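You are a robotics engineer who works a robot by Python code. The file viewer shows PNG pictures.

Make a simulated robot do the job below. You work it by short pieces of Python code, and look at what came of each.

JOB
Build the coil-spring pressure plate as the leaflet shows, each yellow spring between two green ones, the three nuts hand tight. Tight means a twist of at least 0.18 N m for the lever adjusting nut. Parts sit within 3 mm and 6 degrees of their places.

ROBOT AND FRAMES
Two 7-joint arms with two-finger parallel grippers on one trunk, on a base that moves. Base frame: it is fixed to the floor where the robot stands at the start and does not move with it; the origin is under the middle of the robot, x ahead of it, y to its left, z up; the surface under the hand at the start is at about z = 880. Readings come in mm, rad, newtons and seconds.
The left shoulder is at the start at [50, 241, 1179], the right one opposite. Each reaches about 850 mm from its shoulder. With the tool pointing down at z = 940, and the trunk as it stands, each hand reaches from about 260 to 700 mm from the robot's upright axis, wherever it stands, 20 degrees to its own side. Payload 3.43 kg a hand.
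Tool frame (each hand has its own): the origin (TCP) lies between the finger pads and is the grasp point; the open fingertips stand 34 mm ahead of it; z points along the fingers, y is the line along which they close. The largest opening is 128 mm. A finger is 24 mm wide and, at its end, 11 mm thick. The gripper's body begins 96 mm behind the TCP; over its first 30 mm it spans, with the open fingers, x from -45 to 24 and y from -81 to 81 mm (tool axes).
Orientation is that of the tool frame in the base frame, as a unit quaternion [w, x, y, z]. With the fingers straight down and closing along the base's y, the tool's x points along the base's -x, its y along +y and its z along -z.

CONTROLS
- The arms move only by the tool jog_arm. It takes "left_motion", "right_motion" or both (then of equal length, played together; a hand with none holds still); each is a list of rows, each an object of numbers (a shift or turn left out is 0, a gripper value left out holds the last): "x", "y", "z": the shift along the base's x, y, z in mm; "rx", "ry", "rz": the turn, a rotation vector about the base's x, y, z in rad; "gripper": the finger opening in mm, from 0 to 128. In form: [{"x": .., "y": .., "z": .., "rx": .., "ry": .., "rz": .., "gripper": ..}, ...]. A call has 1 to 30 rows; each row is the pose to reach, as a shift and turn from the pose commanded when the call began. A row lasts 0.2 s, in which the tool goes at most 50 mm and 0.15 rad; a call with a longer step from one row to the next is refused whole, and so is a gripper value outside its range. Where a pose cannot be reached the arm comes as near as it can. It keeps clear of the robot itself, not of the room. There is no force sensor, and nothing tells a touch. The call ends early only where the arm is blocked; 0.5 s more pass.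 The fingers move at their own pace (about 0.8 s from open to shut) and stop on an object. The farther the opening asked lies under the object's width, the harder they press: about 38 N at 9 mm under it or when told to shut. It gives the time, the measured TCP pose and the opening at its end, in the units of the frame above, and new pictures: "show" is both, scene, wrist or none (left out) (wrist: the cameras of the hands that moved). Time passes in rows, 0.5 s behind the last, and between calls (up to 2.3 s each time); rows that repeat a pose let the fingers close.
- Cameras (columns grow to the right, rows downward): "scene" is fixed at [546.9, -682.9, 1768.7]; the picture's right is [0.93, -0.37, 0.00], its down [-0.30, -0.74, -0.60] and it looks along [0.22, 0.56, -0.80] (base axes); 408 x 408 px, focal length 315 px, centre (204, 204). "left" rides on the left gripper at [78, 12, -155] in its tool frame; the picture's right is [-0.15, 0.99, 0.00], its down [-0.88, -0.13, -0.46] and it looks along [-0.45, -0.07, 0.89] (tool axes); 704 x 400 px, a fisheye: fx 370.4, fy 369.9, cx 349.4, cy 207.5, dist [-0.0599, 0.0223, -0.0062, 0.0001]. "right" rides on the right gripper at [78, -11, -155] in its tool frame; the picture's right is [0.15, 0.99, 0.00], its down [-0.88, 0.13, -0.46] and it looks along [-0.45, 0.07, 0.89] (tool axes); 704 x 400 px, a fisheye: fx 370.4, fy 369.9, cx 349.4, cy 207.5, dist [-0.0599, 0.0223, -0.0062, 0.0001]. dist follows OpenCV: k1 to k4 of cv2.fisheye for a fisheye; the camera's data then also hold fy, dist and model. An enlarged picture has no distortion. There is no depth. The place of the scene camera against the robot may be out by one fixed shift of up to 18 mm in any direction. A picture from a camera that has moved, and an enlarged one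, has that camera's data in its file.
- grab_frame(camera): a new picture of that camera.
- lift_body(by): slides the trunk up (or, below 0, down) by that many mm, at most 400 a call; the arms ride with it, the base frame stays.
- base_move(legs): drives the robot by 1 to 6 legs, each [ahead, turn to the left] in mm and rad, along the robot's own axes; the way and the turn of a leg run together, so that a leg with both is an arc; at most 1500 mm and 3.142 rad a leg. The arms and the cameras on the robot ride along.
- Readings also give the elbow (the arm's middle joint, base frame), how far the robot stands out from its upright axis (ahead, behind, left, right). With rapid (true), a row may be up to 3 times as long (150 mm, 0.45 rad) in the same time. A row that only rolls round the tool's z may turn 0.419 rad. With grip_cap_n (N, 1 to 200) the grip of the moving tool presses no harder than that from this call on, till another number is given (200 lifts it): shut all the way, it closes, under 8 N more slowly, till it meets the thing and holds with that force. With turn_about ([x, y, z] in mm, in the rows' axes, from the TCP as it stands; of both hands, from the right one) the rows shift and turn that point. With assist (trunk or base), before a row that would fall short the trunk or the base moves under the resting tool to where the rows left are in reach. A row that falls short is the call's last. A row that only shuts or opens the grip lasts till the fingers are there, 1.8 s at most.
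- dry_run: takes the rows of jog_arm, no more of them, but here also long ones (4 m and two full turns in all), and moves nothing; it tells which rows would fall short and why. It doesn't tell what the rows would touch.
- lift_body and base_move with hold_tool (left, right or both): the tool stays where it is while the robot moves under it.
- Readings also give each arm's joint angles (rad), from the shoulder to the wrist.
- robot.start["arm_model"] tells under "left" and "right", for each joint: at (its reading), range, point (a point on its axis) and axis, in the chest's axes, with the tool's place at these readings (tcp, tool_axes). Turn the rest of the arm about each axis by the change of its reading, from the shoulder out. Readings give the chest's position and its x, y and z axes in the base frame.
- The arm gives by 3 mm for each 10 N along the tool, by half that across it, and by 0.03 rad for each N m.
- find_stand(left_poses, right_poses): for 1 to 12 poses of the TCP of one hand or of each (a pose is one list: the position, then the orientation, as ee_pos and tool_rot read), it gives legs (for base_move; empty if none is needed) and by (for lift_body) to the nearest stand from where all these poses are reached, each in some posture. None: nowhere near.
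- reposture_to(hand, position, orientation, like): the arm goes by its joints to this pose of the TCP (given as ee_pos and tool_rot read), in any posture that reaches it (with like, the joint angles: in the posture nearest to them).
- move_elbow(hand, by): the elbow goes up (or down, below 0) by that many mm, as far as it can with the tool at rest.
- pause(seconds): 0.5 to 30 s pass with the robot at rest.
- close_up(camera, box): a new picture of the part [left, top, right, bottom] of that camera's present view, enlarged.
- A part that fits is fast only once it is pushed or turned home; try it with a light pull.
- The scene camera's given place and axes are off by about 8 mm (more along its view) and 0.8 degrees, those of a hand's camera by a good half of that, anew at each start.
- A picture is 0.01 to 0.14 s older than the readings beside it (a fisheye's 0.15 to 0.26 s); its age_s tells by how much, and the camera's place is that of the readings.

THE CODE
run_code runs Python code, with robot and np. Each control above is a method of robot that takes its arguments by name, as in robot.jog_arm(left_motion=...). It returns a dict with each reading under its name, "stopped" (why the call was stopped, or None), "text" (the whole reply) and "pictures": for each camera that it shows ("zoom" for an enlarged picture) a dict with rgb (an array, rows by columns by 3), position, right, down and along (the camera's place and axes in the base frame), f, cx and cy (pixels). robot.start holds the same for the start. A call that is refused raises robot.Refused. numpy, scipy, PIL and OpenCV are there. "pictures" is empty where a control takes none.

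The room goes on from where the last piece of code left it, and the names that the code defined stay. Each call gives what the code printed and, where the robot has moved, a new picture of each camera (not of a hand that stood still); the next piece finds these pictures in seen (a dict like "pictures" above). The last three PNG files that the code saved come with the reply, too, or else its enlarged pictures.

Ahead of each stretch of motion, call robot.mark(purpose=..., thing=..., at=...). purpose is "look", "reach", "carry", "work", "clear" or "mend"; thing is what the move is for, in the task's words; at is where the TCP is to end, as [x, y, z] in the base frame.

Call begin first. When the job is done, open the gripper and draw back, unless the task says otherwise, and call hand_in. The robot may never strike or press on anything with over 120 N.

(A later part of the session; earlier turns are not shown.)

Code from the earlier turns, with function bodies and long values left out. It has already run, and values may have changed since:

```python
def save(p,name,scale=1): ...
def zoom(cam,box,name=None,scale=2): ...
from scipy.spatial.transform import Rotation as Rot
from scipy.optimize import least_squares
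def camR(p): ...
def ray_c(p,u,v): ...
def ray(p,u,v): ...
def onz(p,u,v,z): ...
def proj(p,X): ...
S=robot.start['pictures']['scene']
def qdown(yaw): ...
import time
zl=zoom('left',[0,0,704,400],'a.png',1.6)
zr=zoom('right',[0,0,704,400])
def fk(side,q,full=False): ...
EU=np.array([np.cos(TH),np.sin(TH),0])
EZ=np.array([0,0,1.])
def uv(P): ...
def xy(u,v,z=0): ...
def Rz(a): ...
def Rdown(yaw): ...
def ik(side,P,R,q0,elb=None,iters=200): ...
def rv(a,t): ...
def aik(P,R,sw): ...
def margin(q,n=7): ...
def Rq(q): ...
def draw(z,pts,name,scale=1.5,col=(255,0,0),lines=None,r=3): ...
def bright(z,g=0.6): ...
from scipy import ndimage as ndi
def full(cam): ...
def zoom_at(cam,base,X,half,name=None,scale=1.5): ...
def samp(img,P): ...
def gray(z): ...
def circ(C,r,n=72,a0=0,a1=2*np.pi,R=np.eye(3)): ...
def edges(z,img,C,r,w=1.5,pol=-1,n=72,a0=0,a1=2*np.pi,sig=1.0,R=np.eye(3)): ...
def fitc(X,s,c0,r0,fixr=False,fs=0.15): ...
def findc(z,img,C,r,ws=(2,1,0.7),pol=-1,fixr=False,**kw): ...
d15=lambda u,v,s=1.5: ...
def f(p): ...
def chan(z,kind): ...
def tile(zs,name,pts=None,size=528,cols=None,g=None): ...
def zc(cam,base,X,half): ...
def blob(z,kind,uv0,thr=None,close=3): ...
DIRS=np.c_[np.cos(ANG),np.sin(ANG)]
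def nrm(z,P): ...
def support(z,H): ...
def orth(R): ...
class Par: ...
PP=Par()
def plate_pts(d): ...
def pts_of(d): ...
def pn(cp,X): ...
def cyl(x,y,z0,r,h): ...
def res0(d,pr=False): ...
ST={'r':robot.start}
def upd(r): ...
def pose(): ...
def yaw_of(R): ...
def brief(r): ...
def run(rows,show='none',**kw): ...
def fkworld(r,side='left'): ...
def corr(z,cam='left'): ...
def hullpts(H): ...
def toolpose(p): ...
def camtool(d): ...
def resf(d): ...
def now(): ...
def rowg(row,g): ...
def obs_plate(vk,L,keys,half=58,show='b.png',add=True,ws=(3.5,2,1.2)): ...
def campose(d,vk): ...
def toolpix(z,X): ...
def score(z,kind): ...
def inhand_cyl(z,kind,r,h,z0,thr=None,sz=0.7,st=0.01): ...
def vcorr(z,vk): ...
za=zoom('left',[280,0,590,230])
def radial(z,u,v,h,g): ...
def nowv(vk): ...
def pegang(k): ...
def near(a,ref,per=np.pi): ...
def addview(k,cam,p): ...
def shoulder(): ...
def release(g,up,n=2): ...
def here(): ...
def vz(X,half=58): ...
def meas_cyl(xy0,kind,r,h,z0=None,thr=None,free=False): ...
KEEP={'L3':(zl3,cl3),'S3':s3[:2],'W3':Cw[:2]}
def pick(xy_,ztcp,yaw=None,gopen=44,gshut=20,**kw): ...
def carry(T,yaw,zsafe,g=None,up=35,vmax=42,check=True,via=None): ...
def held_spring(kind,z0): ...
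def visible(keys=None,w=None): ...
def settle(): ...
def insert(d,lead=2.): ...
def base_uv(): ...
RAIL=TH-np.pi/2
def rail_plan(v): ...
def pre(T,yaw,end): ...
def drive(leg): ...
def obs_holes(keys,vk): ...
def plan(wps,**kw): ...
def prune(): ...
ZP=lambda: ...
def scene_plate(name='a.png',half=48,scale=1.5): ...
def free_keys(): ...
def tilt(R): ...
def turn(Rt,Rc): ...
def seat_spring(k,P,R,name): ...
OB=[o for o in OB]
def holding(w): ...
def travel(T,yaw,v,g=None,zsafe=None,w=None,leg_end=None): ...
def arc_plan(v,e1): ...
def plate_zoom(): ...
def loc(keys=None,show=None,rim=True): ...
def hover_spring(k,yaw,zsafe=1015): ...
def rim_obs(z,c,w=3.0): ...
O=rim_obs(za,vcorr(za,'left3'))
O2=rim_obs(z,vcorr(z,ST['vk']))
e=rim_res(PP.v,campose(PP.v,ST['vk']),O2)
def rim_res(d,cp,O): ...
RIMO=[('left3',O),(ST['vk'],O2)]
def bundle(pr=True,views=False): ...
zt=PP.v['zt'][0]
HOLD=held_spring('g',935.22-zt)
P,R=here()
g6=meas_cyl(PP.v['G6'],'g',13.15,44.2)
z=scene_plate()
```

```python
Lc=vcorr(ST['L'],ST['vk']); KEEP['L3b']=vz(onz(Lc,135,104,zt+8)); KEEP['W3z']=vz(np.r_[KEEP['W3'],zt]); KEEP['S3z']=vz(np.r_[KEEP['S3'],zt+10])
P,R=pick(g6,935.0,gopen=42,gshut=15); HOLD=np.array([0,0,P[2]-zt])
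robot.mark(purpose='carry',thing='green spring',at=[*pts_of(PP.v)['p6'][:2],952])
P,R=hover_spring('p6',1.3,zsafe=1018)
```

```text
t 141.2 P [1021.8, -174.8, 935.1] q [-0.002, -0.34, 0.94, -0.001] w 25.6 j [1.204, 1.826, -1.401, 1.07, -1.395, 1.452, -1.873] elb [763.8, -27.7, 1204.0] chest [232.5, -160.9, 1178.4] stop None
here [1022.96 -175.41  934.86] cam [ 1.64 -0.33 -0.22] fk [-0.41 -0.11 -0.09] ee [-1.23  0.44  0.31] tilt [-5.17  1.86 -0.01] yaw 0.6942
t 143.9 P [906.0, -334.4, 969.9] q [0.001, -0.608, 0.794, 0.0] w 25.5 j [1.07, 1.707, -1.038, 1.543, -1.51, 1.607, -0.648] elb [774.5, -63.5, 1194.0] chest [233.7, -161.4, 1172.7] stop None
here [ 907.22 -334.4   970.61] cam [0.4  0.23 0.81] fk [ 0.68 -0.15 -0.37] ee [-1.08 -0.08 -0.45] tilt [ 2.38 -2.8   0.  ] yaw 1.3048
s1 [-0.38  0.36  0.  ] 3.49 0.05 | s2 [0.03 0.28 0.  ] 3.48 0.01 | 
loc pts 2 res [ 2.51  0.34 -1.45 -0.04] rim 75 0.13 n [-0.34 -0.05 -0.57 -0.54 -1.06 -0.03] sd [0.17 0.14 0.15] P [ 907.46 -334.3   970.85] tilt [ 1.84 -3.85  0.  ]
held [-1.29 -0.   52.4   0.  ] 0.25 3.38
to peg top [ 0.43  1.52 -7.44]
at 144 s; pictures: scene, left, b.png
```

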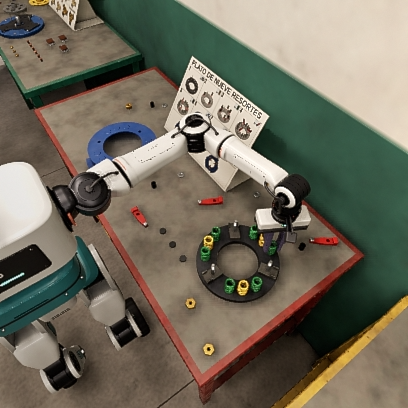

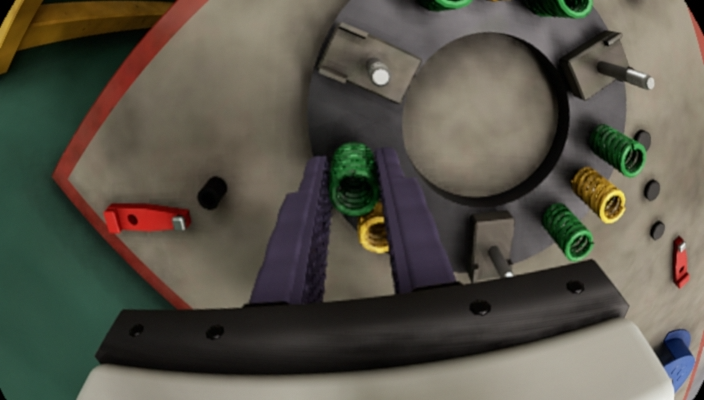

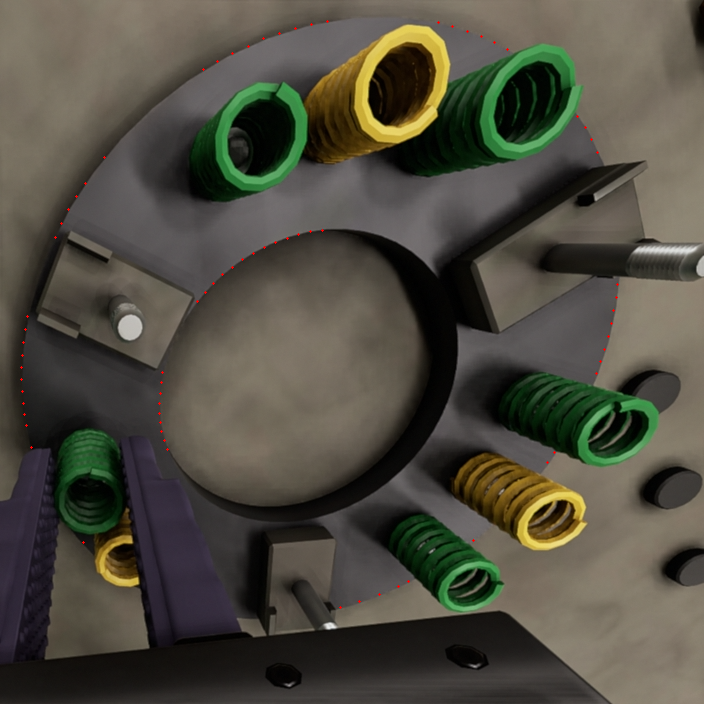

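```python
OB.extend(ST['out']); RIMO.append((ST['vk'],ST['O']))
z,c=KEEP['L3']
for T_ in (8,9,10,11,12):
    hole=onz(c,*d15(508,682),zt+T_); sa,sb=onz(c,*d15(487,490),zt+T_),onz(c,*d15(690,622),zt+T_); ta,tb=onz(c,*d15(775,147),zt),onz(c,*d15(885,223),zt)
    ax=(ta+tb)/2-hole; ax[2]=0; ax/=np.linalg.norm(ax); lat=np.cross(EZ,ax); F=lambda X:np.array([(X-hole)@ax,(X-hole)@lat])
    print(T_,hole,np.arctan2(ax[1],ax[0]),'sh',F(sa),F(sb),'tip',F(ta),F(tb),'tip top',F(onz(c,*d15(749,176),zt+T_)),'heel',[F(onz(c,*d15(u,v),zt+T_+6)) for u,v in [(263,860),(443,973),(318,765),(505,888)]])
tile([KEEP[k][0] for k in ('L3b','L2','L1')],'a.png',size=560,g=0.8)
```

```text
8 [1107.2  -355.12  890.52] 2.708465941021779 sh [15.51 10.89] [ 15.69 -11.03] tip [56.14  5.87] [56.38 -5.87] tip top [54.61  6.08] heel [array([-27.48,  10.07]), array([-27.84,  -9.91]), array([-15.42,  10.38]), array([-16.07, -10.33])]
9 [1106.78 -354.9   891.52] 2.708879056269904 sh [15.45 10.84] [ 15.62 -11.  ] tip [55.68  5.87] [55.91 -5.87] tip top [54.41  6.03] heel [array([-27.36,  10.04]), array([-27.73,  -9.86]), array([-15.34,  10.35]), array([-16.  , -10.29])]
10 [1106.37 -354.69  892.52] 2.70929912041062 sh [15.4 10.8] [ 15.56 -10.96] tip [55.22  5.87] [55.44 -5.87] tip top [54.21  5.98] heel [array([-27.24,  10.02]), array([-27.62,  -9.81]), array([-15.27,  10.32]), array([-15.94, -10.24])]
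11 [1105.96 -354.47  893.52] 2.7097263101069253 sh [15.35 10.75] [ 15.5  -10.93] tip [54.76  5.87] [54.97 -5.87] tip top [54.01  5.94] heel [array([-27.12,   9.99]), array([-27.5 ,  -9.76]), array([-15.19,  10.28]), array([-15.87, -10.2 ])]
12 [1105.55 -354.25  894.52] 2.710160808056159 sh [15.29 10.7 ] [ 15.43 -10.89] tip [54.29  5.87] [54.51 -5.87] tip top [53.81  5.89] heel [array([-27.  ,   9.96]), array([-27.39,  -9.71]), array([-15.12,  10.25]), array([-15.8 , -10.15])]
at 144 s; pictures: a.png
```

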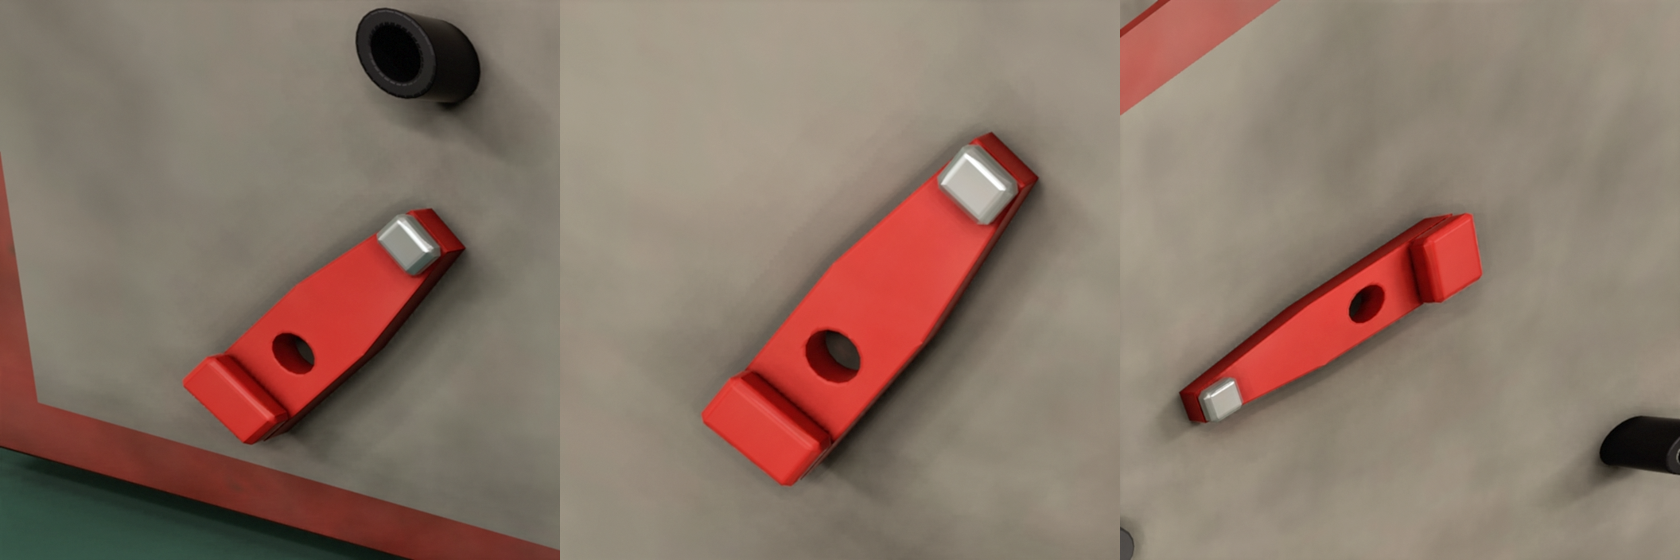

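```python
def levpts(m):
    sh,ss,st,w,wt,T_,hb=m
    return np.array([[s,sg*ww,h] for s,ww in ((sh,w),(ss,w),(st,wt)) for sg in (-1,1) for h in (0,T_)]+[[s,sg*(w-1),T_+hb] for s in (sh+1,-15) for sg in (-1,1)]+[[s,sg*w,T_+hb-1] for s in (sh+.5,-14.5) for sg in (-1,1)])
def lev_edges(z,c,x,T_,rh):
    """hole's upper rim: darker inside"""
    a=z['rgb'].astype(float); return findc(c,a[...,0],np.r_[x[:2],x[2]+T_],rh,ws=(2,1),pol=1)
data=[]
for k,ang in (('L3',2.71),('L3b',2.71),('L2',2.8),('L1',-1.5)):
    z,c=KEEP[k]; H=blob(z,'r',(352,352)); ctr=onz(c,*H.mean(0),zt+8)
    hp={'L3':d15(508,682),'L3b':np.array([294,353])*704/560,'L2':np.array([273,356])*704/560,'L1':np.array([247,303])*704/560}[k]
    h=onz(c,*hp,zt+12); C,rr,e,Q=lev_edges(z,c,np.r_[h[:2],zt],12,5.8); print(k,C,rr,e,uv(C))
    data.append((k,(c['position'],camR(c),c['f']/z['f']),support(z,H),nrm(z,proj(c,C))[0],np.r_[C[:2],ang]))
def f(p):
    r=[]
    for i,(k,cp,m,hm,_) in enumerate(data):
        x,y,a=p[7+3*i:10+3*i]; X=levpts(p[:7])@Rz(a).T+[x,y,zt]
        r+=[((pn(cp,X)@DIRS.T).max(0)-m)/0.001,(pn(cp,[x,y,zt+p[5]])[0]-hm)/0.0004]
    return np.concatenate(r)
o=least_squares(f,np.r_[-28,15.5,54,11,6,12,5,np.concatenate([d[4] for d in data])],loss='cauchy'); LM=o.x[:7]; print(LM,o.x[7:].reshape(-1,3),np.median(np.abs(o.fun)))
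LEV={'L3':o.x[7:10],'L2':o.x[13:16],'L1':o.x[16:19]}
def armq(T,yaw,bu,bv,be=0,sw=0.15,zc_=1178):
    A=Rz(RAIL+be); o=aik(A.T@(np.array(T)-xy(bu,bv,zc_)),A.T@Rdown(yaw),sw)
    return None if o is None else max(o[0],key=lambda q:margin(q,6)+(0.3 if 0.5<q[0]<2.2 else 0))
G=np.r_[LEV['L3'][:2]+4*np.array([np.cos(2.71),np.sin(2.71)]),918]
for bv in (-380,-450,-500,-550):
    for sw in (0,0.4,0.8): print(bv,sw,armq(G,LEV['L3'][2]-np.pi,187,bv,0,sw))
```

```text
L3 [1105.65 -354.25  894.52] 5.511955324212339 0.020388929580507753 [ 989.15 -607.9 ]
L3b [1104.95 -355.01  894.52] 5.496147995241262 0.02651557961305641 [ 988.28 -608.47]
L2 [830.47 -79.02 894.52] 5.504926221688173 0.021573660085631108 [ 787.61 -274.94]
L1 [572.45 -43.73 894.52] 5.466822367476451 0.03492065217386535 [ 545.47 -179.09]
[-27.3   23.26  55.17  10.43   5.79  10.09   8.07] [[1106.49 -354.66    2.71]
 [1106.01 -356.02    2.71]
 [ 831.34  -79.47    2.89]
 [ 572.88  -42.28   -1.3 ]] 0.765534207506885
-380 0 [-0.84  1.51  0.82  0.71 -1.59  1.53  3.13]
-380 0.4 [ 0.16  1.67 -0.55  0.71 -1.21  1.39  3.11]
-380 0.8 [-0.28  1.79 -0.49  0.71 -0.81  1.28  3.03]
-450 0 [ 1.73  1.82 -1.74  0.88 -1.59  1.53  3.1 ]
-450 0.4 [ 1.03  1.82 -1.43  0.88 -1.22  1.36  3.07]
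-450 0.8 [ 0.41  1.86 -1.2   0.88 -0.84  1.22  2.98]
-500 0 [ 1.68  1.94 -1.69  0.94 -1.59  1.53  3.04]
-500 0.4 [ 1.17  1.92 -1.57  0.94 -1.23  1.35  3.02]
-500 0.8 [ 0.66  1.94 -1.45  0.94 -0.85  1.19  2.92]
-550 0 [ 1.66  2.04 -1.67  0.96 -1.59  1.53  2.97]
-550 0.4 [ 1.24  2.02 -1.65  0.96 -1.23  1.35  2.94]
-550 0.8 [ 0.82  2.01 -1.62  0.96 -0.85  1.19  2.84]
at 144 s; pictures: none, as the robot has not moved
```

```python
def wall_pts(z,cols):
    a=ndi.gaussian_filter(z['rgb'].astype(float),(0.7,0.7,0)); out=[]
    for u,(v0,v1) in cols:
        I=a[v0:v1,u,0]; k=np.abs(np.gradient(I)).argmax(); out.append((u,v0+k))
    return out
zs_=zoom('scene',[260,0,408,148]); cs=corr(zs_,'scene'); ps=wall_pts(zs_,[(u,(0,300)) for u in (100,200,300,390)])
cl=vcorr(zl,'left0'); pl=wall_pts(zl,[(u,(530,640)) for u in (20,120,200,570,690)])
cr=corr(zr,'right'); pr_=wall_pts(zr,[(u,(640,680)) for u in (688,700)])
print(ps,pl)
def uzline(c,pts):
    o=[]; 
    for u,v in pts: p,d=ray(c,u,v); o.append((p@EU,p[2],d[2]/(d@EU)))
    return np.array(o)
A=uzline(cs,ps); B=uzline(cl,pl); print(np.array2string(np.r_[A,B],precision=4))
a,b=A.mean(0),B.mean(0); u=(b[1]-a[1]+a[2]*a[0]-b[2]*b[0])/(a[2]-b[2]); print('wall u',u,'z',a[1]+a[2]*(u-a[0]))
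P,R=nowv(ST['vk']); z=zc('scene',corr(S,'scene'),P+[0,0,140],45); c=corr(z,'scene')
def box(x0,x1,y0,y1,z0,z1):
    V=np.array([[x,y,z_] for x in (x0,x1) for y in (y0,y1) for z_ in (z0,z1)])@R.T+P; Q=proj(c,V)
    return [[Q[i],Q[j]] for i in range(8) for j in range(i) if bin(i^j).count('1')==1]
draw(z,[],'a.png',2,lines=box(-24,24,-75,75,-150,-96)); save(zs_,'b.png')
```

```text
[(100, np.int64(221)), (200, np.int64(287)), (300, np.int64(82)), (390, np.int64(254))] [(20, np.int64(604)), (120, np.int64(598)), (200, np.int64(572)), (570, np.int64(548)), (690, np.int64(542))]
[[ 382.1547 1759.7541   -0.7488]
 [ 382.1547 1759.7541   -0.749 ]
 [ 382.1547 1759.7541   -0.4642]
 [ 382.1547 1759.7541   -0.5817]
 [ 425.9594 1353.6874   -0.1683]
 [ 425.9594 1353.6874   -0.1566]
 [ 425.9594 1353.6874   -0.2141]
 [ 425.9594 1353.6874   -0.1745]
 [ 425.9594 1353.6874   -0.1643]]
wall u 1247.4596551080485 z 1209.4682631536612
at 144 s; pictures: a.png, b.png
```

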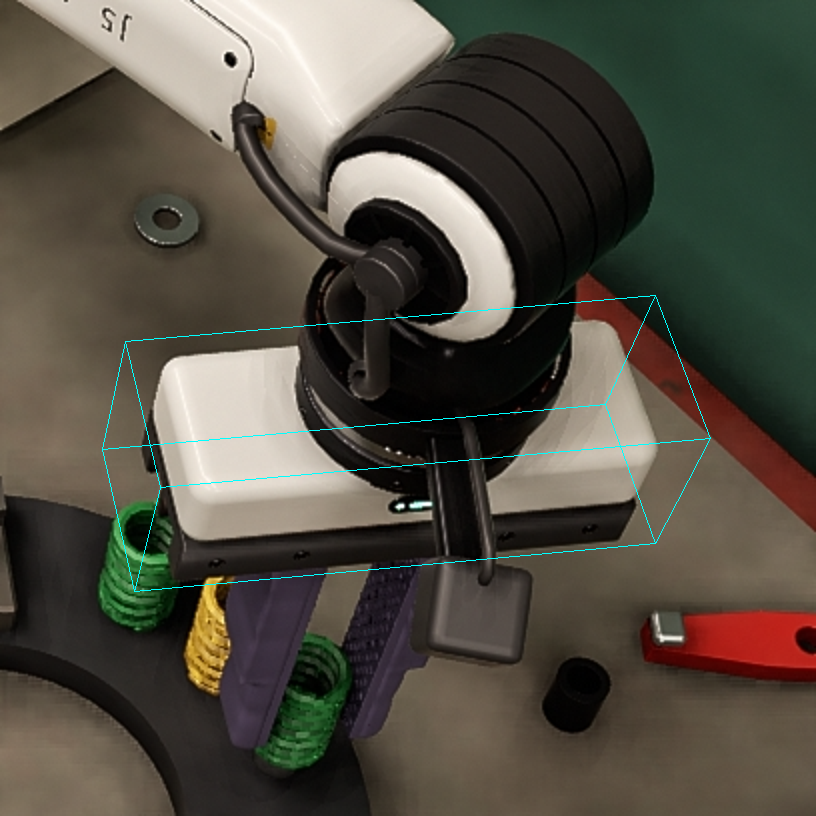

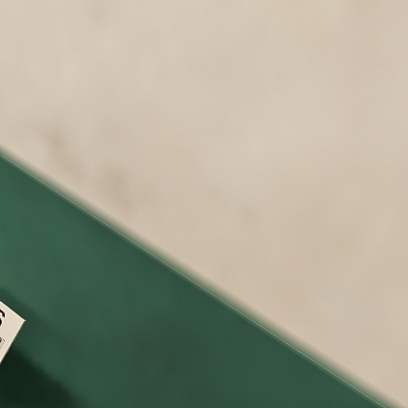

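```python
P,R=nowv(ST['vk']); P,R=seat_spring('p6',P,R,'green spring')
a3=LEV['L3'][2]; G3p=np.r_[1105.3,-354.6]+7*np.array([np.cos(a3),np.sin(a3)])
robot.mark(purpose='reach',thing='release lever',at=[*G3p,918])
leg,end=rail_plan(-515); T0,yw=pre(xy(840,-640,1030),4.75,end); print(leg,uv(T0),yw)
d=T0-P; w=np.array([0,0,yw-yaw_of(R)])
rows=plan([([0,0,35],None,None),([0,0,80],w*0.06,None),(d,w,None)],blend=30,wmax=0.146); print(len(rows))
t=robot.dry_run(left_motion=rows)['text']; print(t)
if t.startswith('every') and len(rows)<=30:
    run(rows); ST['yaw']=4.75; drive(leg); P,R=here(); z=scene_plate()
```

```text
insert [  0.43   1.52 -19.04]
t 145.4 P [907.1, -332.3, 952.1] q [-0.002, -0.607, 0.795, -0.001] w 25.5 j [1.044, 1.719, -1.08, 1.546, -1.492, 1.538, -0.658] elb [774.5, -64.0, 1194.6] chest [233.5, -161.5, 1172.7] stop None
here [ 908.08 -331.96  952.58] cam [0.73 0.65 0.99] fk [ 0.21 -0.13 -0.57] ee [-0.93 -0.52 -0.41] tilt [-2.78 -0.07 -0.  ] yaw 1.3034
left to go [ 0.01 -0.58 -0.76]
held [-1.32  0.03 52.47  0.  ] 0.19 0.89
t 146.2 P [908.9, -331.1, 950.8] q [-0.003, -0.607, 0.795, -0.002] w 41.5 j [1.042, 1.723, -1.084, 1.541, -1.489, 1.531, -0.665] elb [773.6, -62.0, 1197.4] chest [233.6, -161.4, 1172.7] stop None
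here [ 909.67 -330.09  951.03] cam [-0.18  1.17  0.09] fk [0.9  0.01 0.07] ee [-0.72 -1.18 -0.16] tilt [-3.21  0.41 -0.  ] yaw 1.3053
[302.5102841605394, -0.0007137603897476091] [ 841.19 -337.02] 4.750713760389747
28
every row is in reach
t 152.0 P [896.0, -125.7, 1029.9] q [-0.002, 0.693, 0.721, -0.002] w 41.5 j [1.171, 2.304, -1.22, 1.719, -1.299, 1.58, 2.409] elb [671.7, 74.5, 1260.1] chest [231.6, -161.4, 1176.6] stop None
t 154.3 P [963.4, -416.2, 1030.5] q [-0.002, 0.696, 0.718, 0.001] w 41.5 j [1.168, 2.304, -1.216, 1.723, -1.304, 1.58, 2.41] elb [743.9, -212.2, 1259.7] chest [298.8, -444.7, 1176.0] stop None
base [ 184.03 -503.16   -0.01] None
here [ 963.45 -415.71 1030.41] cam [1.17 0.13 0.78] fk [-1.02  0.21 -0.94] ee [-0.15 -0.34  0.16] tilt [ 2.42  0.96 -0.  ] yaw -1.5405
at 154 s; pictures: scene, right, left, a.png
```

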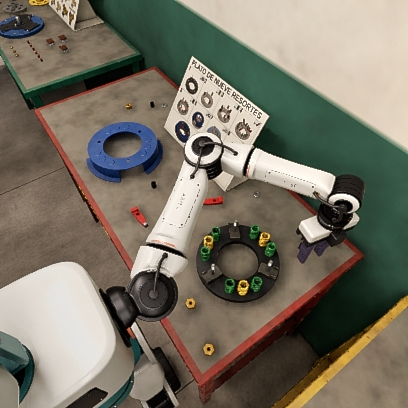

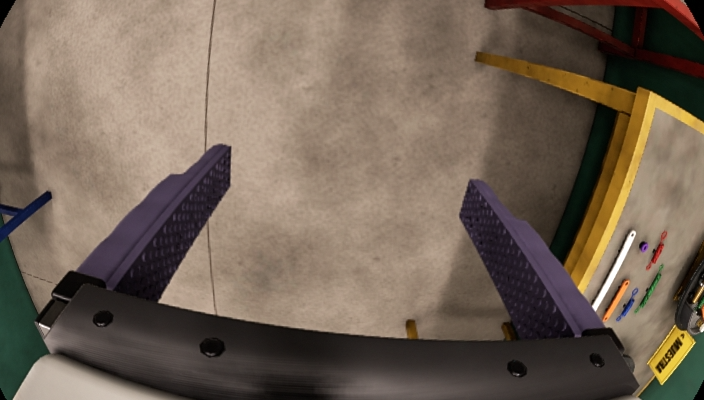

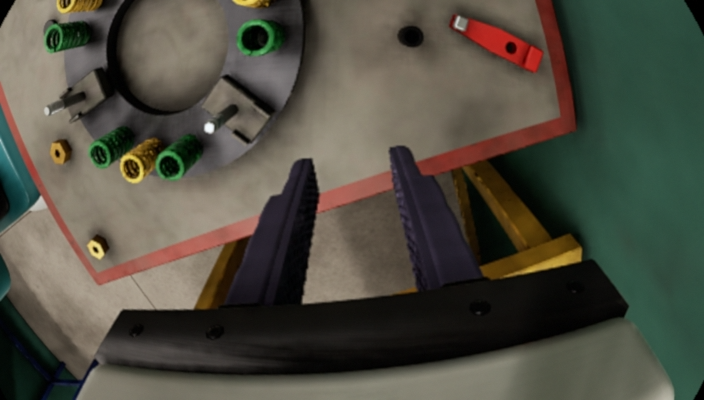

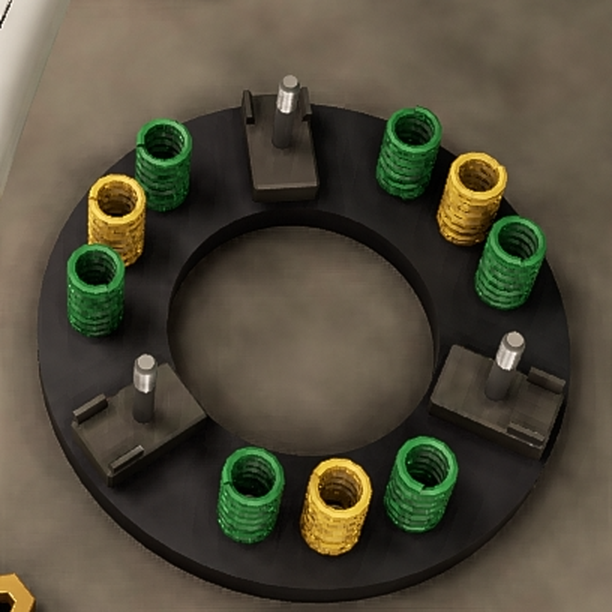

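```python
yw=a3-np.pi+2*np.pi-0.04
r=carry(np.r_[G3p,945],yw,1000,g=38); settle(); P,R=here()
def meas_lever(x,a):
    """hole from its upper rim, heading from the two straight flanks and the tip"""
    z,c=vz(np.r_[np.array(x[:2])+13*np.array([np.cos(a),np.sin(a)]),zt+8],70)
    C,rr,e,Q=findc(c,z['rgb'][...,0].astype(float),np.r_[x[:2],zt+12],5.5,ws=(4,2,1),pol=1,fixr=True)
    C,rr,e,Q=findc(c,z['rgb'][...,0].astype(float),C,5.5,ws=(0.8,),pol=1)
    H=blob(z,'r',(352,352)); m=support(z,H); cp=campose(PP.v,ST['vk']); M=np.array([-28,15.5,54.2,10.9,5.9,12,6])
    o=least_squares(lambda p:((pn(cp,levpts(M)@Rz(p[0]).T+[C[0],C[1],zt])@DIRS.T).max(0)-m)/0.002,[a],loss='cauchy')
    print('lever hole',C,round(rr,2),round(e,2),'angle',np.round(o.x[0],3),'res',np.round(np.median(np.abs(o.fun)),2))
    draw(z,np.r_[Q,proj(c,levpts(M)@Rz(o.x[0]).T+[C[0],C[1],zt])],'a.png',1,col=(0,255,0),r=1); return C,o.x[0]
C3,a3=meas_lever([1105.3,-354.6],a3); print(P-np.r_[C3[:2],0],yaw_of(R)-(a3-np.pi))
```

```text
t 157.3 P [1100.6, -352.3, 944.3] q [-0.002, 0.235, 0.972, 0.001] w 37.6 j [1.11, 1.974, -1.478, 0.951, -1.23, 1.41, 2.965] elb [809.3, -285.0, 1221.5] chest [299.7, -444.9, 1175.3] stop None
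here [1100.32 -352.48  944.81] cam [ 1.15 -0.12  0.37] fk [-1.15 -0.05 -0.03] ee [ 0.    0.17 -0.35] tilt [2.45 1.05 0.  ] yaw -0.4776
lever hole [1104.94 -354.13  894.52] 5.5 0.03 angle 2.714 res 0.57
[ -4.62   1.65 944.81] -0.04963176886470849
at 158 s; pictures: scene, left, a.png
```

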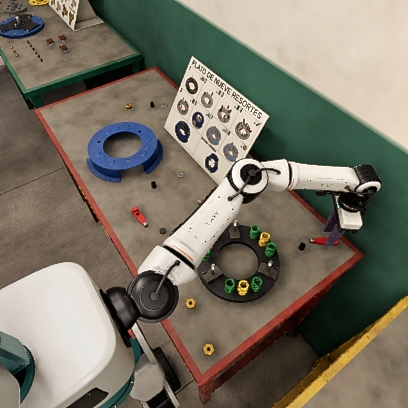

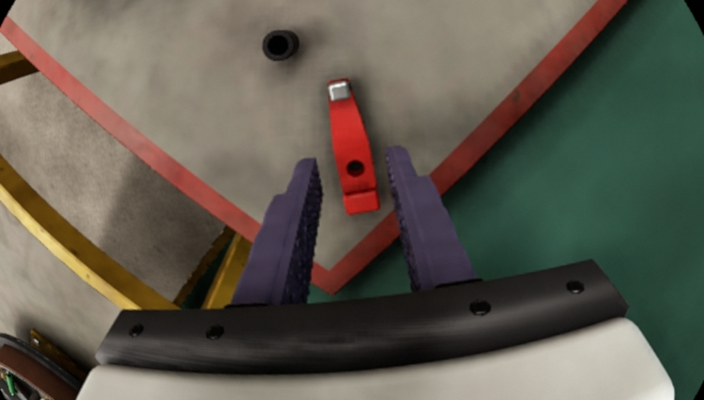

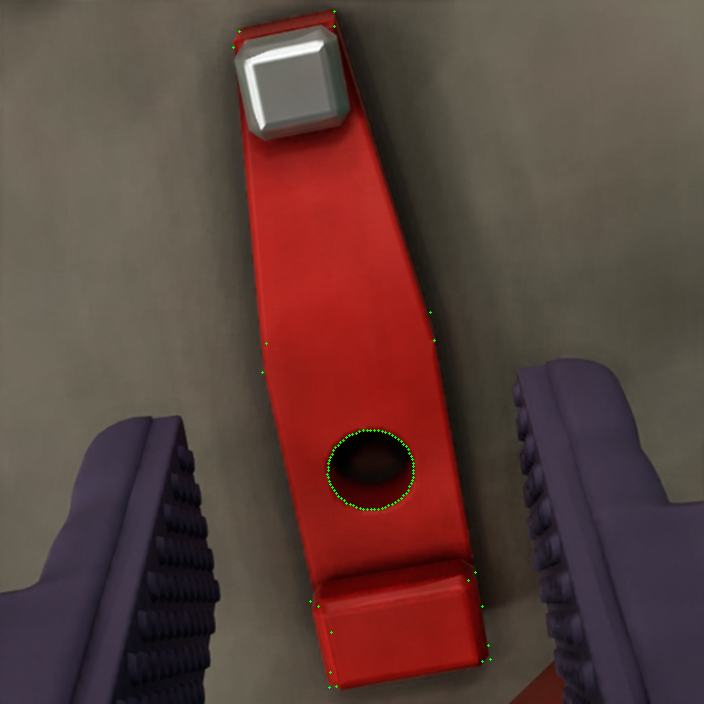

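```python
KEEP['S3z2']=vz(np.r_[KEEP['S3'],zt+10])
G=C3[:2]+5.5*np.array([np.cos(a3),np.sin(a3)])
P,R=pick(G,zt+34+2.5,gopen=38,gshut=11); zg=P[2]-zt
STUD=lambda g:pts_of(PP.v)['s%d'%g]; SANG=lambda g:PP.v['plate'][2]+g*2*np.pi/3
X=STUD(1); yw=SANG(1); print(yw)
robot.mark(purpose='carry',thing='release lever',at=[X[0],X[1],947])
leg,end=rail_plan(-200); T0,y0=pre(np.r_[X[:2]+5.5*np.array([-np.cos(yw),-np.sin(yw)]),1040],yw,end); print(leg,uv(T0),y0)
d=T0-P; w=np.array([0,0,y0-(yaw_of(R)+2*np.pi)]); d1=np.r_[-EU[:2]*110,1040-P[2]]
rows=plan([([0,0,60],None,None),(d1,w*0.15,None),(d,w,None)],blend=35,wmax=0.146); print(len(rows),w)
t=robot.dry_run(left_motion=rows)['text']; print(t); save(zoom('left',[280,90,420,230]),'a.png')
```

```text
t 159.4 P [1098.2, -352.2, 919.0] q [-0.003, 0.235, 0.972, 0.001] w 21.4 j [1.134, 1.958, -1.576, 0.953, -1.192, 1.342, 2.958] elb [814.4, -286.2, 1217.2] chest [299.8, -445.0, 1175.3] stop None
here [1098.91 -351.81  919.29] cam [1.73 0.19 0.58] fk [-0.84  0.21 -0.35] ee [-0.89 -0.39 -0.23] tilt [-0.51  1.86 -0.  ] yaw -0.4755
3.361972021739641
[-303.69382388290165, 0.014985407177820983] [ 620.51 -808.56] 3.3469866145618203
22 [ 0.    0.   -2.46]
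every row is in reach
at 159 s; pictures: scene, left, a.png
```

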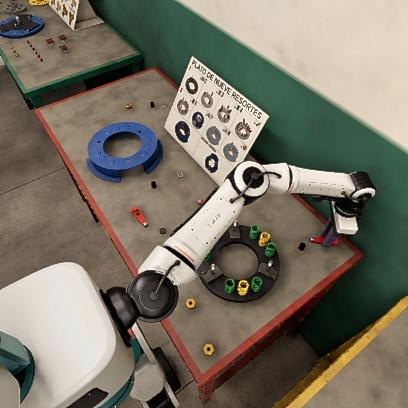

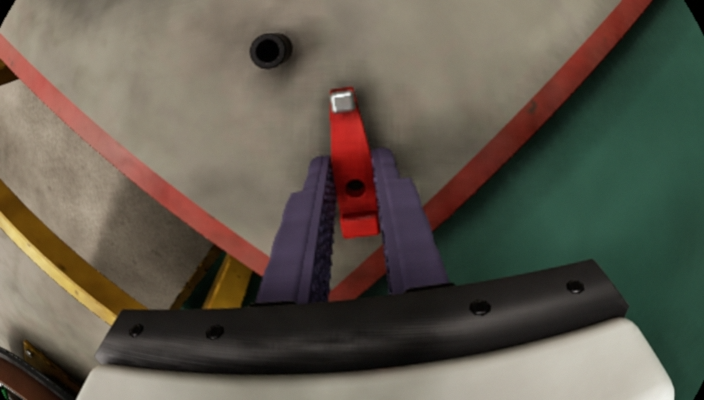

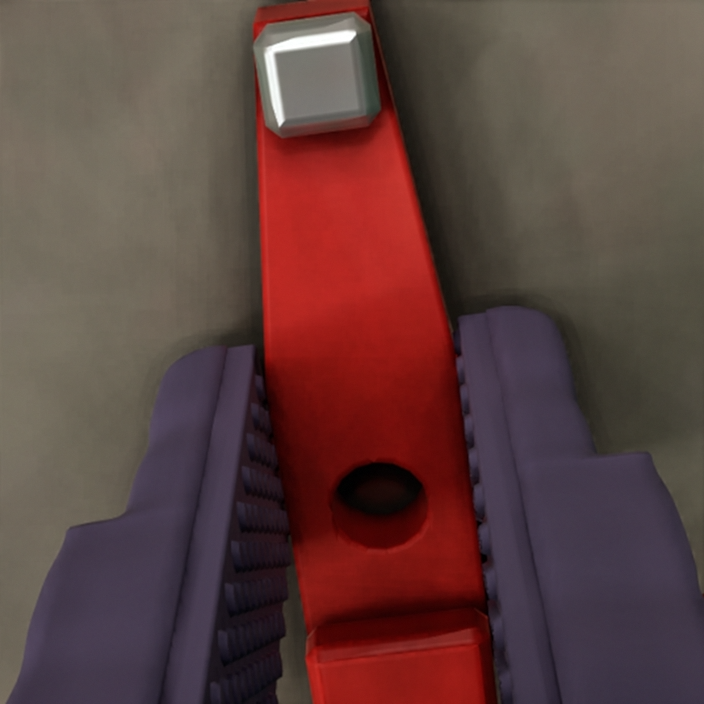

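```python
d=xy(680,-660,1030)-P; w=np.array([0,0,yw+0.15-(yaw_of(R)+2*np.pi)]); d1=np.r_[-EU[:2]*100,1030-P[2]]
rows=plan([([0,0,50],None,None),(d1,w*0.15,None),(d,w,None)],blend=35,wmax=0.146)
t=robot.dry_run(left_motion=rows)['text']; assert t.startswith('every'),t
run(rows); ST['yaw']=yw+0.15; holding(21.4)
leg,end=rail_plan(-255); drive(leg); holding(21.4); P,R=here()
def toolcam(z):
    """picture data in the tool's own frame"""
    p,Rc,s=camtool(PP.v); c=dict(z); c['position']=p-PP.v['fing'][2:5]; c['right'],c['down'],c['along']=Rc.T; c['f']=z['f']*s; return c
def held_lever(zg,x0=-5.5,name='a.png'):
    z=zoom('left',[270,70,440,250]); c=toolcam(z); zh_=zoom('left',[297,130,413,246]); ch=toolcam(zh_)
    C,rr,e,Q=findc(ch,np.log(zh_['rgb'][...,0]+8.),[x0,0,zg-12],5.5,ws=(3,1.5,0.8),pol=0,fixr=True)
    C,rr,e,Q=findc(ch,np.log(zh_['rgb'][...,0]+8.),C,5.5,ws=(0.6,),pol=0)
    H=blob(z,'r',(352,352),close=6); m=support(z,H); cp=(c['position'],camR(c),c['f']/z['f']); M=np.array([-28,15.5,54.2,10.9,5.9,12,6]); hm=nrm(zh_,proj(ch,C))[0]
    def mod(p,X): return (X*[1,1,-1])@Rot.from_euler('zy',p[3:5]).as_matrix().T+p[:3]
    f=lambda p:np.r_[((pn(cp,mod(p,levpts(M)))@DIRS.T).max(0)-m)/0.002,(pn(cp,mod(p,np.array([[0,0,12.]])))[0]-hm)/0.0003,(p[2]-zg)/0.6,p[4]/0.01]
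    o=least_squares(f,[C[0],C[1],zg,0,0],loss='cauchy'); p=o.x
    print('held lever: hole',C,round(rr,3),round(e,2),'fit',p[:3],p[3:]*1e3,'res',np.round(np.median(np.abs(o.fun)),2))
    tile([z,zh_],name,[proj(c,mod(p,levpts(M))),Q],size=600,g=0.7); return p
p=held_lever(zg); HOLD=p[:3].copy()
```

```text
t 163.9 P [819.0, -478.2, 1030.2] q [-0.001, 0.982, 0.187, 0.004] w 21.4 j [1.307, 2.361, -1.119, 2.29, -1.262, 1.642, 1.7] elb [726.8, -195.0, 1241.0] chest [299.9, -445.7, 1177.3] stop None
t 166.3 P [762.7, -233.5, 1029.5] q [0.0, 0.982, 0.189, 0.002] w 21.4 j [1.307, 2.36, -1.119, 2.288, -1.262, 1.644, 1.691] elb [666.3, 48.8, 1239.6] chest [242.9, -206.0, 1176.8] stop None
base [ 186.71 -258.02   -0.  ] None
here [ 763.23 -233.34 1030.59] cam [ 1.39 -0.33  0.67] fk [-0.97  0.34  0.36] ee [-0.42 -0.01 -1.03] tilt [ 1.71 -3.56 -0.  ] yaw -2.7629
held lever: hole [-6.5   0.07 24.78] 5.484 0.04 fit [-6.64  0.04 37.11] [8.55 1.25] res 0.34
at 166 s; pictures: scene, right, left, a.png
```

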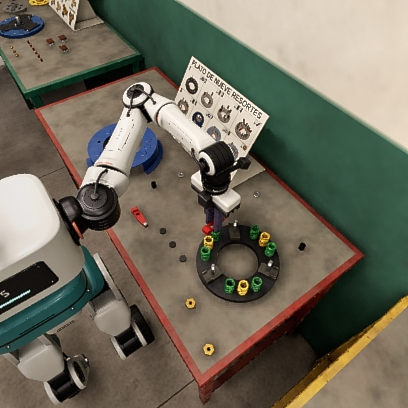

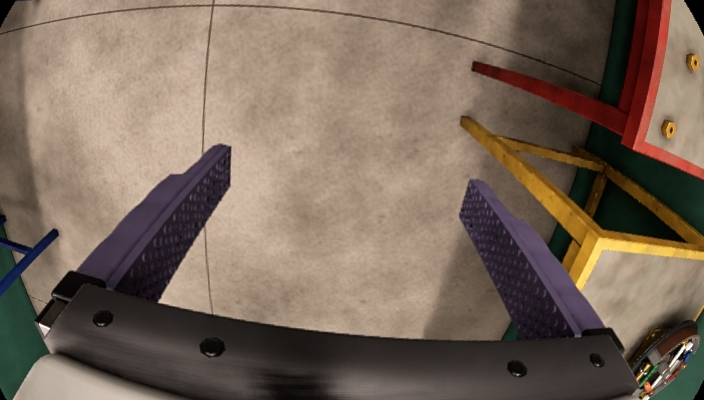

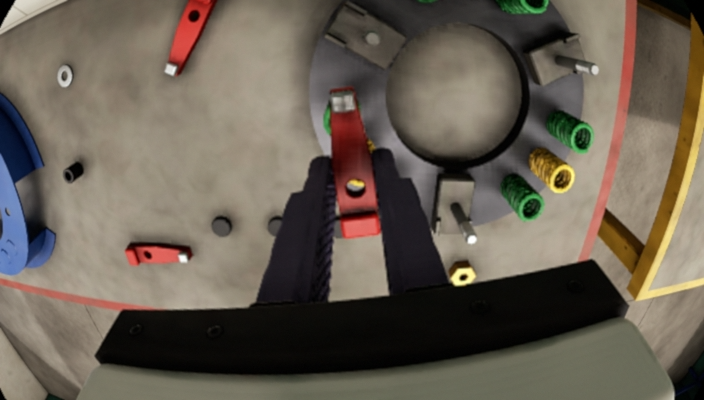

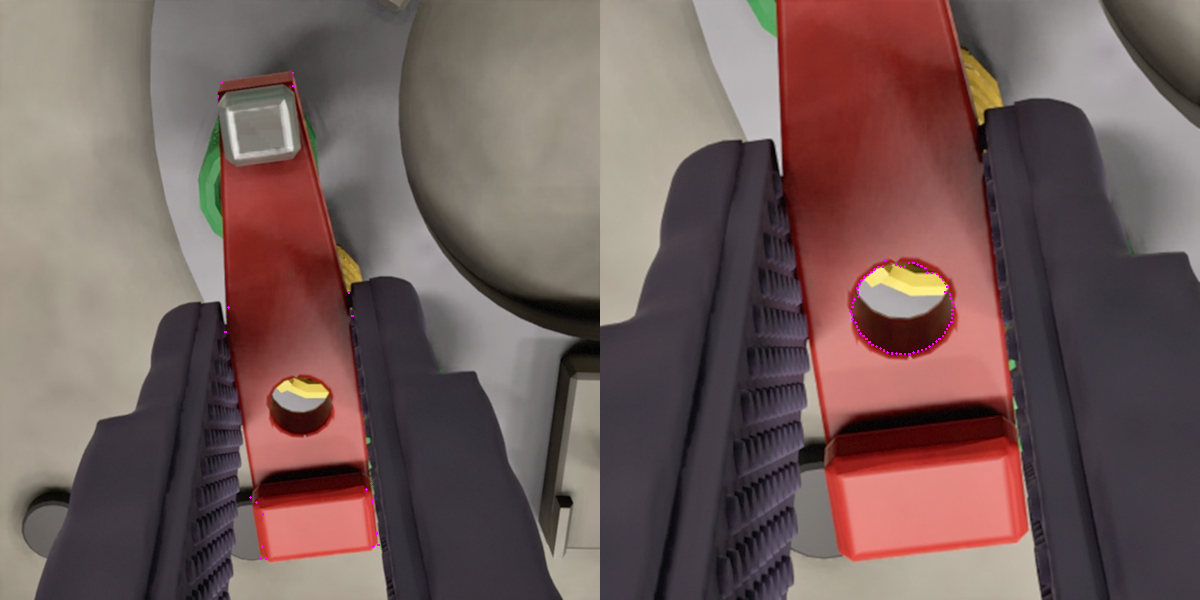

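```python
def hover_stud(g,yaw,gap=5,zsafe=0,w=None,vmax=35):
    X=STUD(g); T=np.r_[X[:2],X[2]+gap]-Rdown(yaw)@HOLD
    carry(T,yaw,max(zsafe,T[2]),vmax=vmax)
    if w: holding(w)
    settle(); now(); return look_stud(g)
def look_stud(g):
    X=STUD(g); P,R=loc([k for k in visible() if k[0]=='s'],show='b.png'); print('to stud top',X-(P+R@HOLD),'in tool axes',R.T@(X-(P+R@HOLD)),'yaw',yaw_of(R)); return P,R
P,R=hover_stud(1,yw,zsafe=1022,w=21.4)
z=zoom('left',[297,130,413,246]); c=vcorr(z,ST['vk']); draw(bright(z,0.7),np.r_[proj(c,circ(STUD(1),3.5,24)),proj(toolcam(z),circ(HOLD,5.5,48))],'a.png',1.2,col=(0,255,0),r=1)
```

```text
t 167.9 P [728.8, -334.6, 1011.0] q [-0.001, 0.994, 0.112, 0.002] w 21.4 j [1.182, 1.974, -1.004, 2.302, -1.326, 1.627, 1.932] elb [753.1, -37.8, 1226.2] chest [242.9, -206.0, 1177.2] stop None
here [ 729.29 -334.42 1011.89] cam [0.2  0.25 0.62] fk [ 0.26 -0.19  0.1 ] ee [-0.46 -0.06 -0.72] tilt [ 2.55 -1.83 -0.  ] yaw -2.9187
loc pts 0 res [] rim 40 0.06 n [ 1.14 -0.34  0.1  -0.2  -0.67 -0.03] sd [0.38 0.37 0.14] P [ 730.75 -334.54 1012.56] tilt [ 2.34 -2.5  -0.  ]
to stud top [-2.48  0.36 -6.26] in tool axes [-2.36 -0.89  6.25] yaw -2.9187441530202975
at 168 s; pictures: scene, left, b.png, a.png
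```

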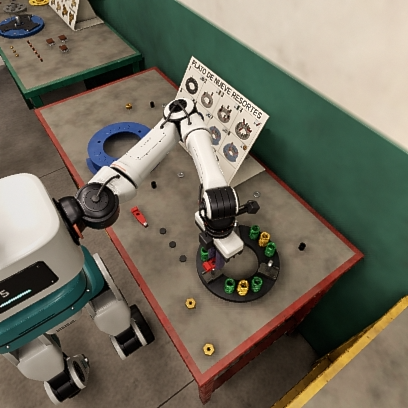

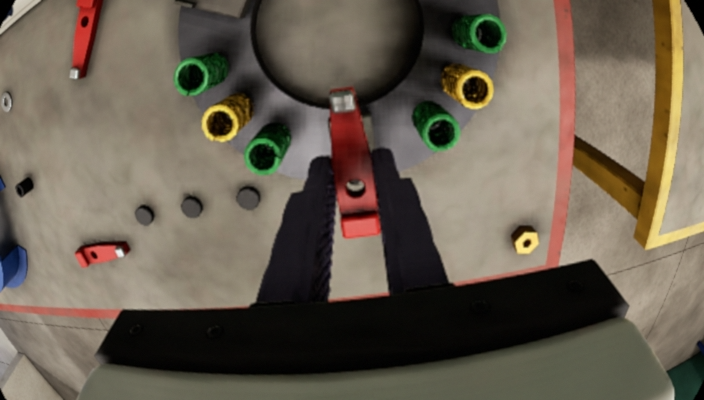

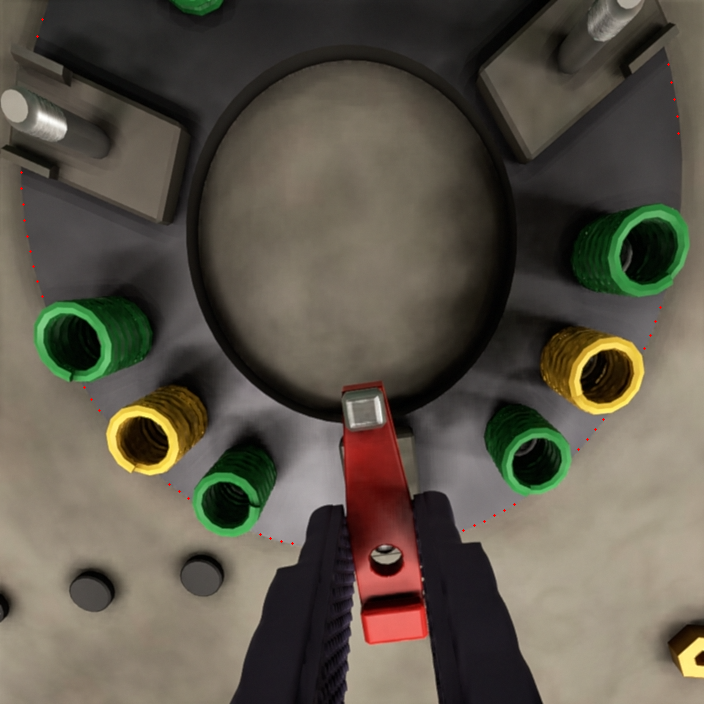

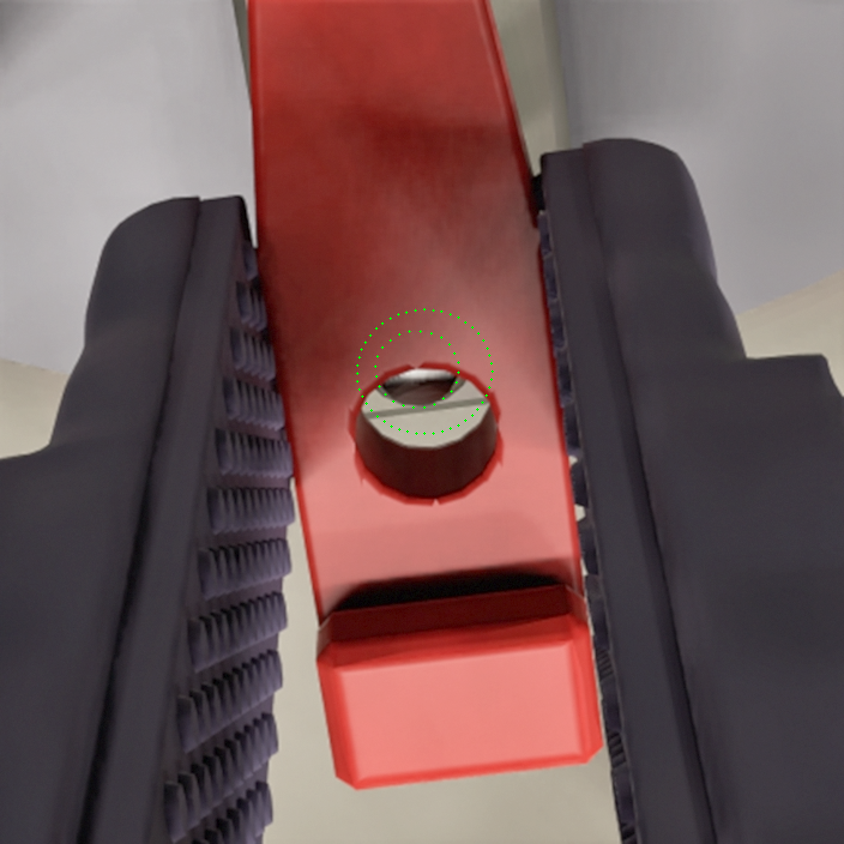

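```python
def visible(keys=None,w=None):
    P,R=toolpose(ST['L']); c=corr(ST['L']); Pn=plate_pts(PP.v); w=ST['r']['left_width']; out=[]
    for k in keys or Pn:
        u,v=proj(c,Pn[k])[0]; T=R.T@(Pn[k]-P); C=camtool(PP.v)[0]
        if not(20<u<684 and -45<v<300-(u-110)*0.085): continue
        hit=False
        for zz_ in np.linspace(-96,55,30):
            Q=C+(T-C)*(zz_-C[2])/(T[2]-C[2])
            if zz_<T[2] and abs(Q[0])<18 and abs(Q[1])<w/2+(4 if zz_>36 else 17 if zz_>10 else 28) and (zz_>-5 or abs(Q[1])>w/2-5): hit=True
        if not hit: out.append(k)
    return out
Lc=vcorr(ST['L'],ST['vk']); print([proj(Lc,STUD(g))[0] for g in range(3)])
zp=ST['zp']; cp_=vcorr(zp,ST['vk']); print({a:b for a,b in zp.items() if a in('f','cx','cy')})
C,rr,e,Q=findc(cp_,gray(zp),STUD(0),3.5,ws=(2.5,1.2),fixr=True); print(C-STUD(0),rr,e)
z=zoom('left',[297,130,413,246]); c=vcorr(z,ST['vk'])
crop=dict(c); crop['rgb']=z['rgb'][270:430,275:435]; crop['cx']=c['cx']-275; crop['cy']=c['cy']-270
draw(bright(crop,0.6),np.r_[proj(crop,circ(STUD(1),3.5,24)),proj(crop,circ(STUD(1)-[0,0,3],5,24))],'a.png',5,col=(0,255,0),r=2)
```

```text
[array([183.01, -15.59]), array([354.53, 179.81]), array([463.08, -60.51])]
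{'f': 618.9, 'cx': 375.4, 'cy': 591.6}
[ 0.07 -0.06  0.  ] 3.5 0.03689197536044064
at 168 s; pictures: a.png
```

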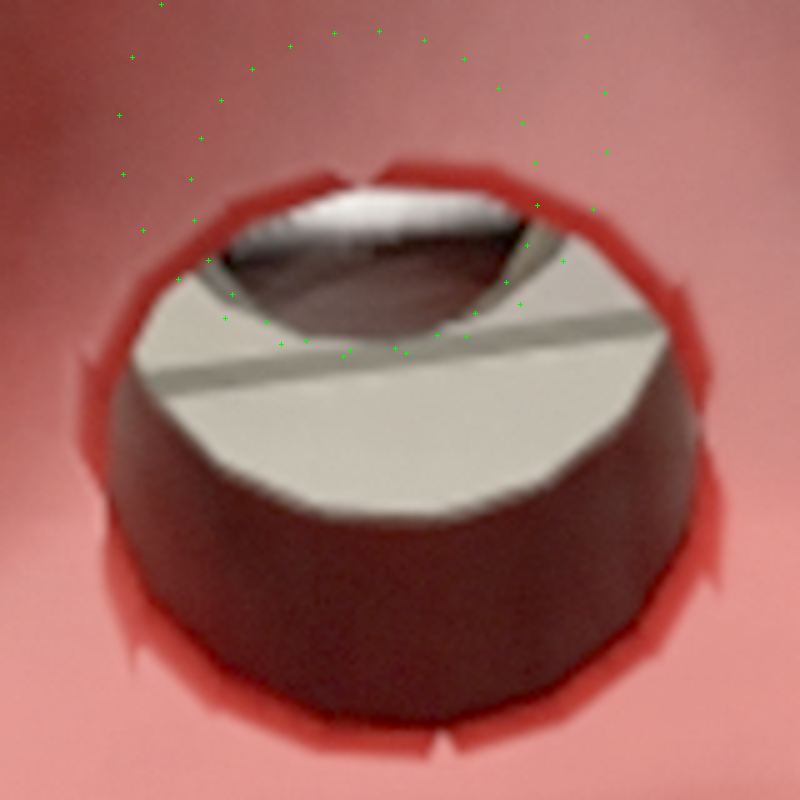

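```python
X=STUD(1); d=X-(P+R@HOLD)
def start_on(d,depth=8):
    D=-d[2]+depth; zs=[0.5,max(1.5,-d[2]-2),-d[2]+1,-d[2]+depth*0.55,D]
    return [dict(x=float(d[0]),y=float(d[1]),z=-float(z_)) for z_ in zs]
r=run(start_on(d)); settle(); now(); P,R=look_stud(1); p=held_lever(HOLD[2],HOLD[0])
zp=ST['zp']; cp_=vcorr(zp,ST['vk'])
z0_,c0_=vz(STUD(0)-[0,0,55]); 
draw(bright(z0_,0.7),np.concatenate([proj(c0_,circ([*STUD(0)[:2],910],5,24))]),'c.png',1,col=(0,255,0),r=1)
```

```text
t 169.8 P [727.7, -334.1, 999.0] q [-0.001, 0.994, 0.112, 0.005] w 21.4 j [1.166, 1.981, -1.038, 2.327, -1.36, 1.581, 1.944] elb [750.7, -35.8, 1230.0] chest [243.1, -206.0, 1177.2] stop None
here [ 727.51 -333.88  999.12] cam [0.14 0.02 0.81] fk [-0.46  0.08 -0.56] ee [ 0.32 -0.09 -0.25] tilt [ 4.22 -6.64 -0.01] yaw -2.9179
s0 [-1.05  0.21  0.  ] 3.48 0.01 | 
loc pts 1 res [-0.94  0.59] rim 37 0.09 n [ 0.94  0.11 -0.36 -1.2  -1.78  1.08] sd [0.26 0.28 0.12] P [ 728.88 -334.03  999.44] tilt [ 3.03 -8.42 -0.  ]
to stud top [-0.84 -0.16  6.9 ] in tool axes [-0.79 -0.04 -6.91] yaw -2.9168094101513913
held lever: hole [-6.85  0.08 25.11] 5.343 0.06 fit [-6.7   0.08 37.01] [6.28 6.05] res 0.39
at 170 s; pictures: scene, left, b.png, a.png, c.png
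```

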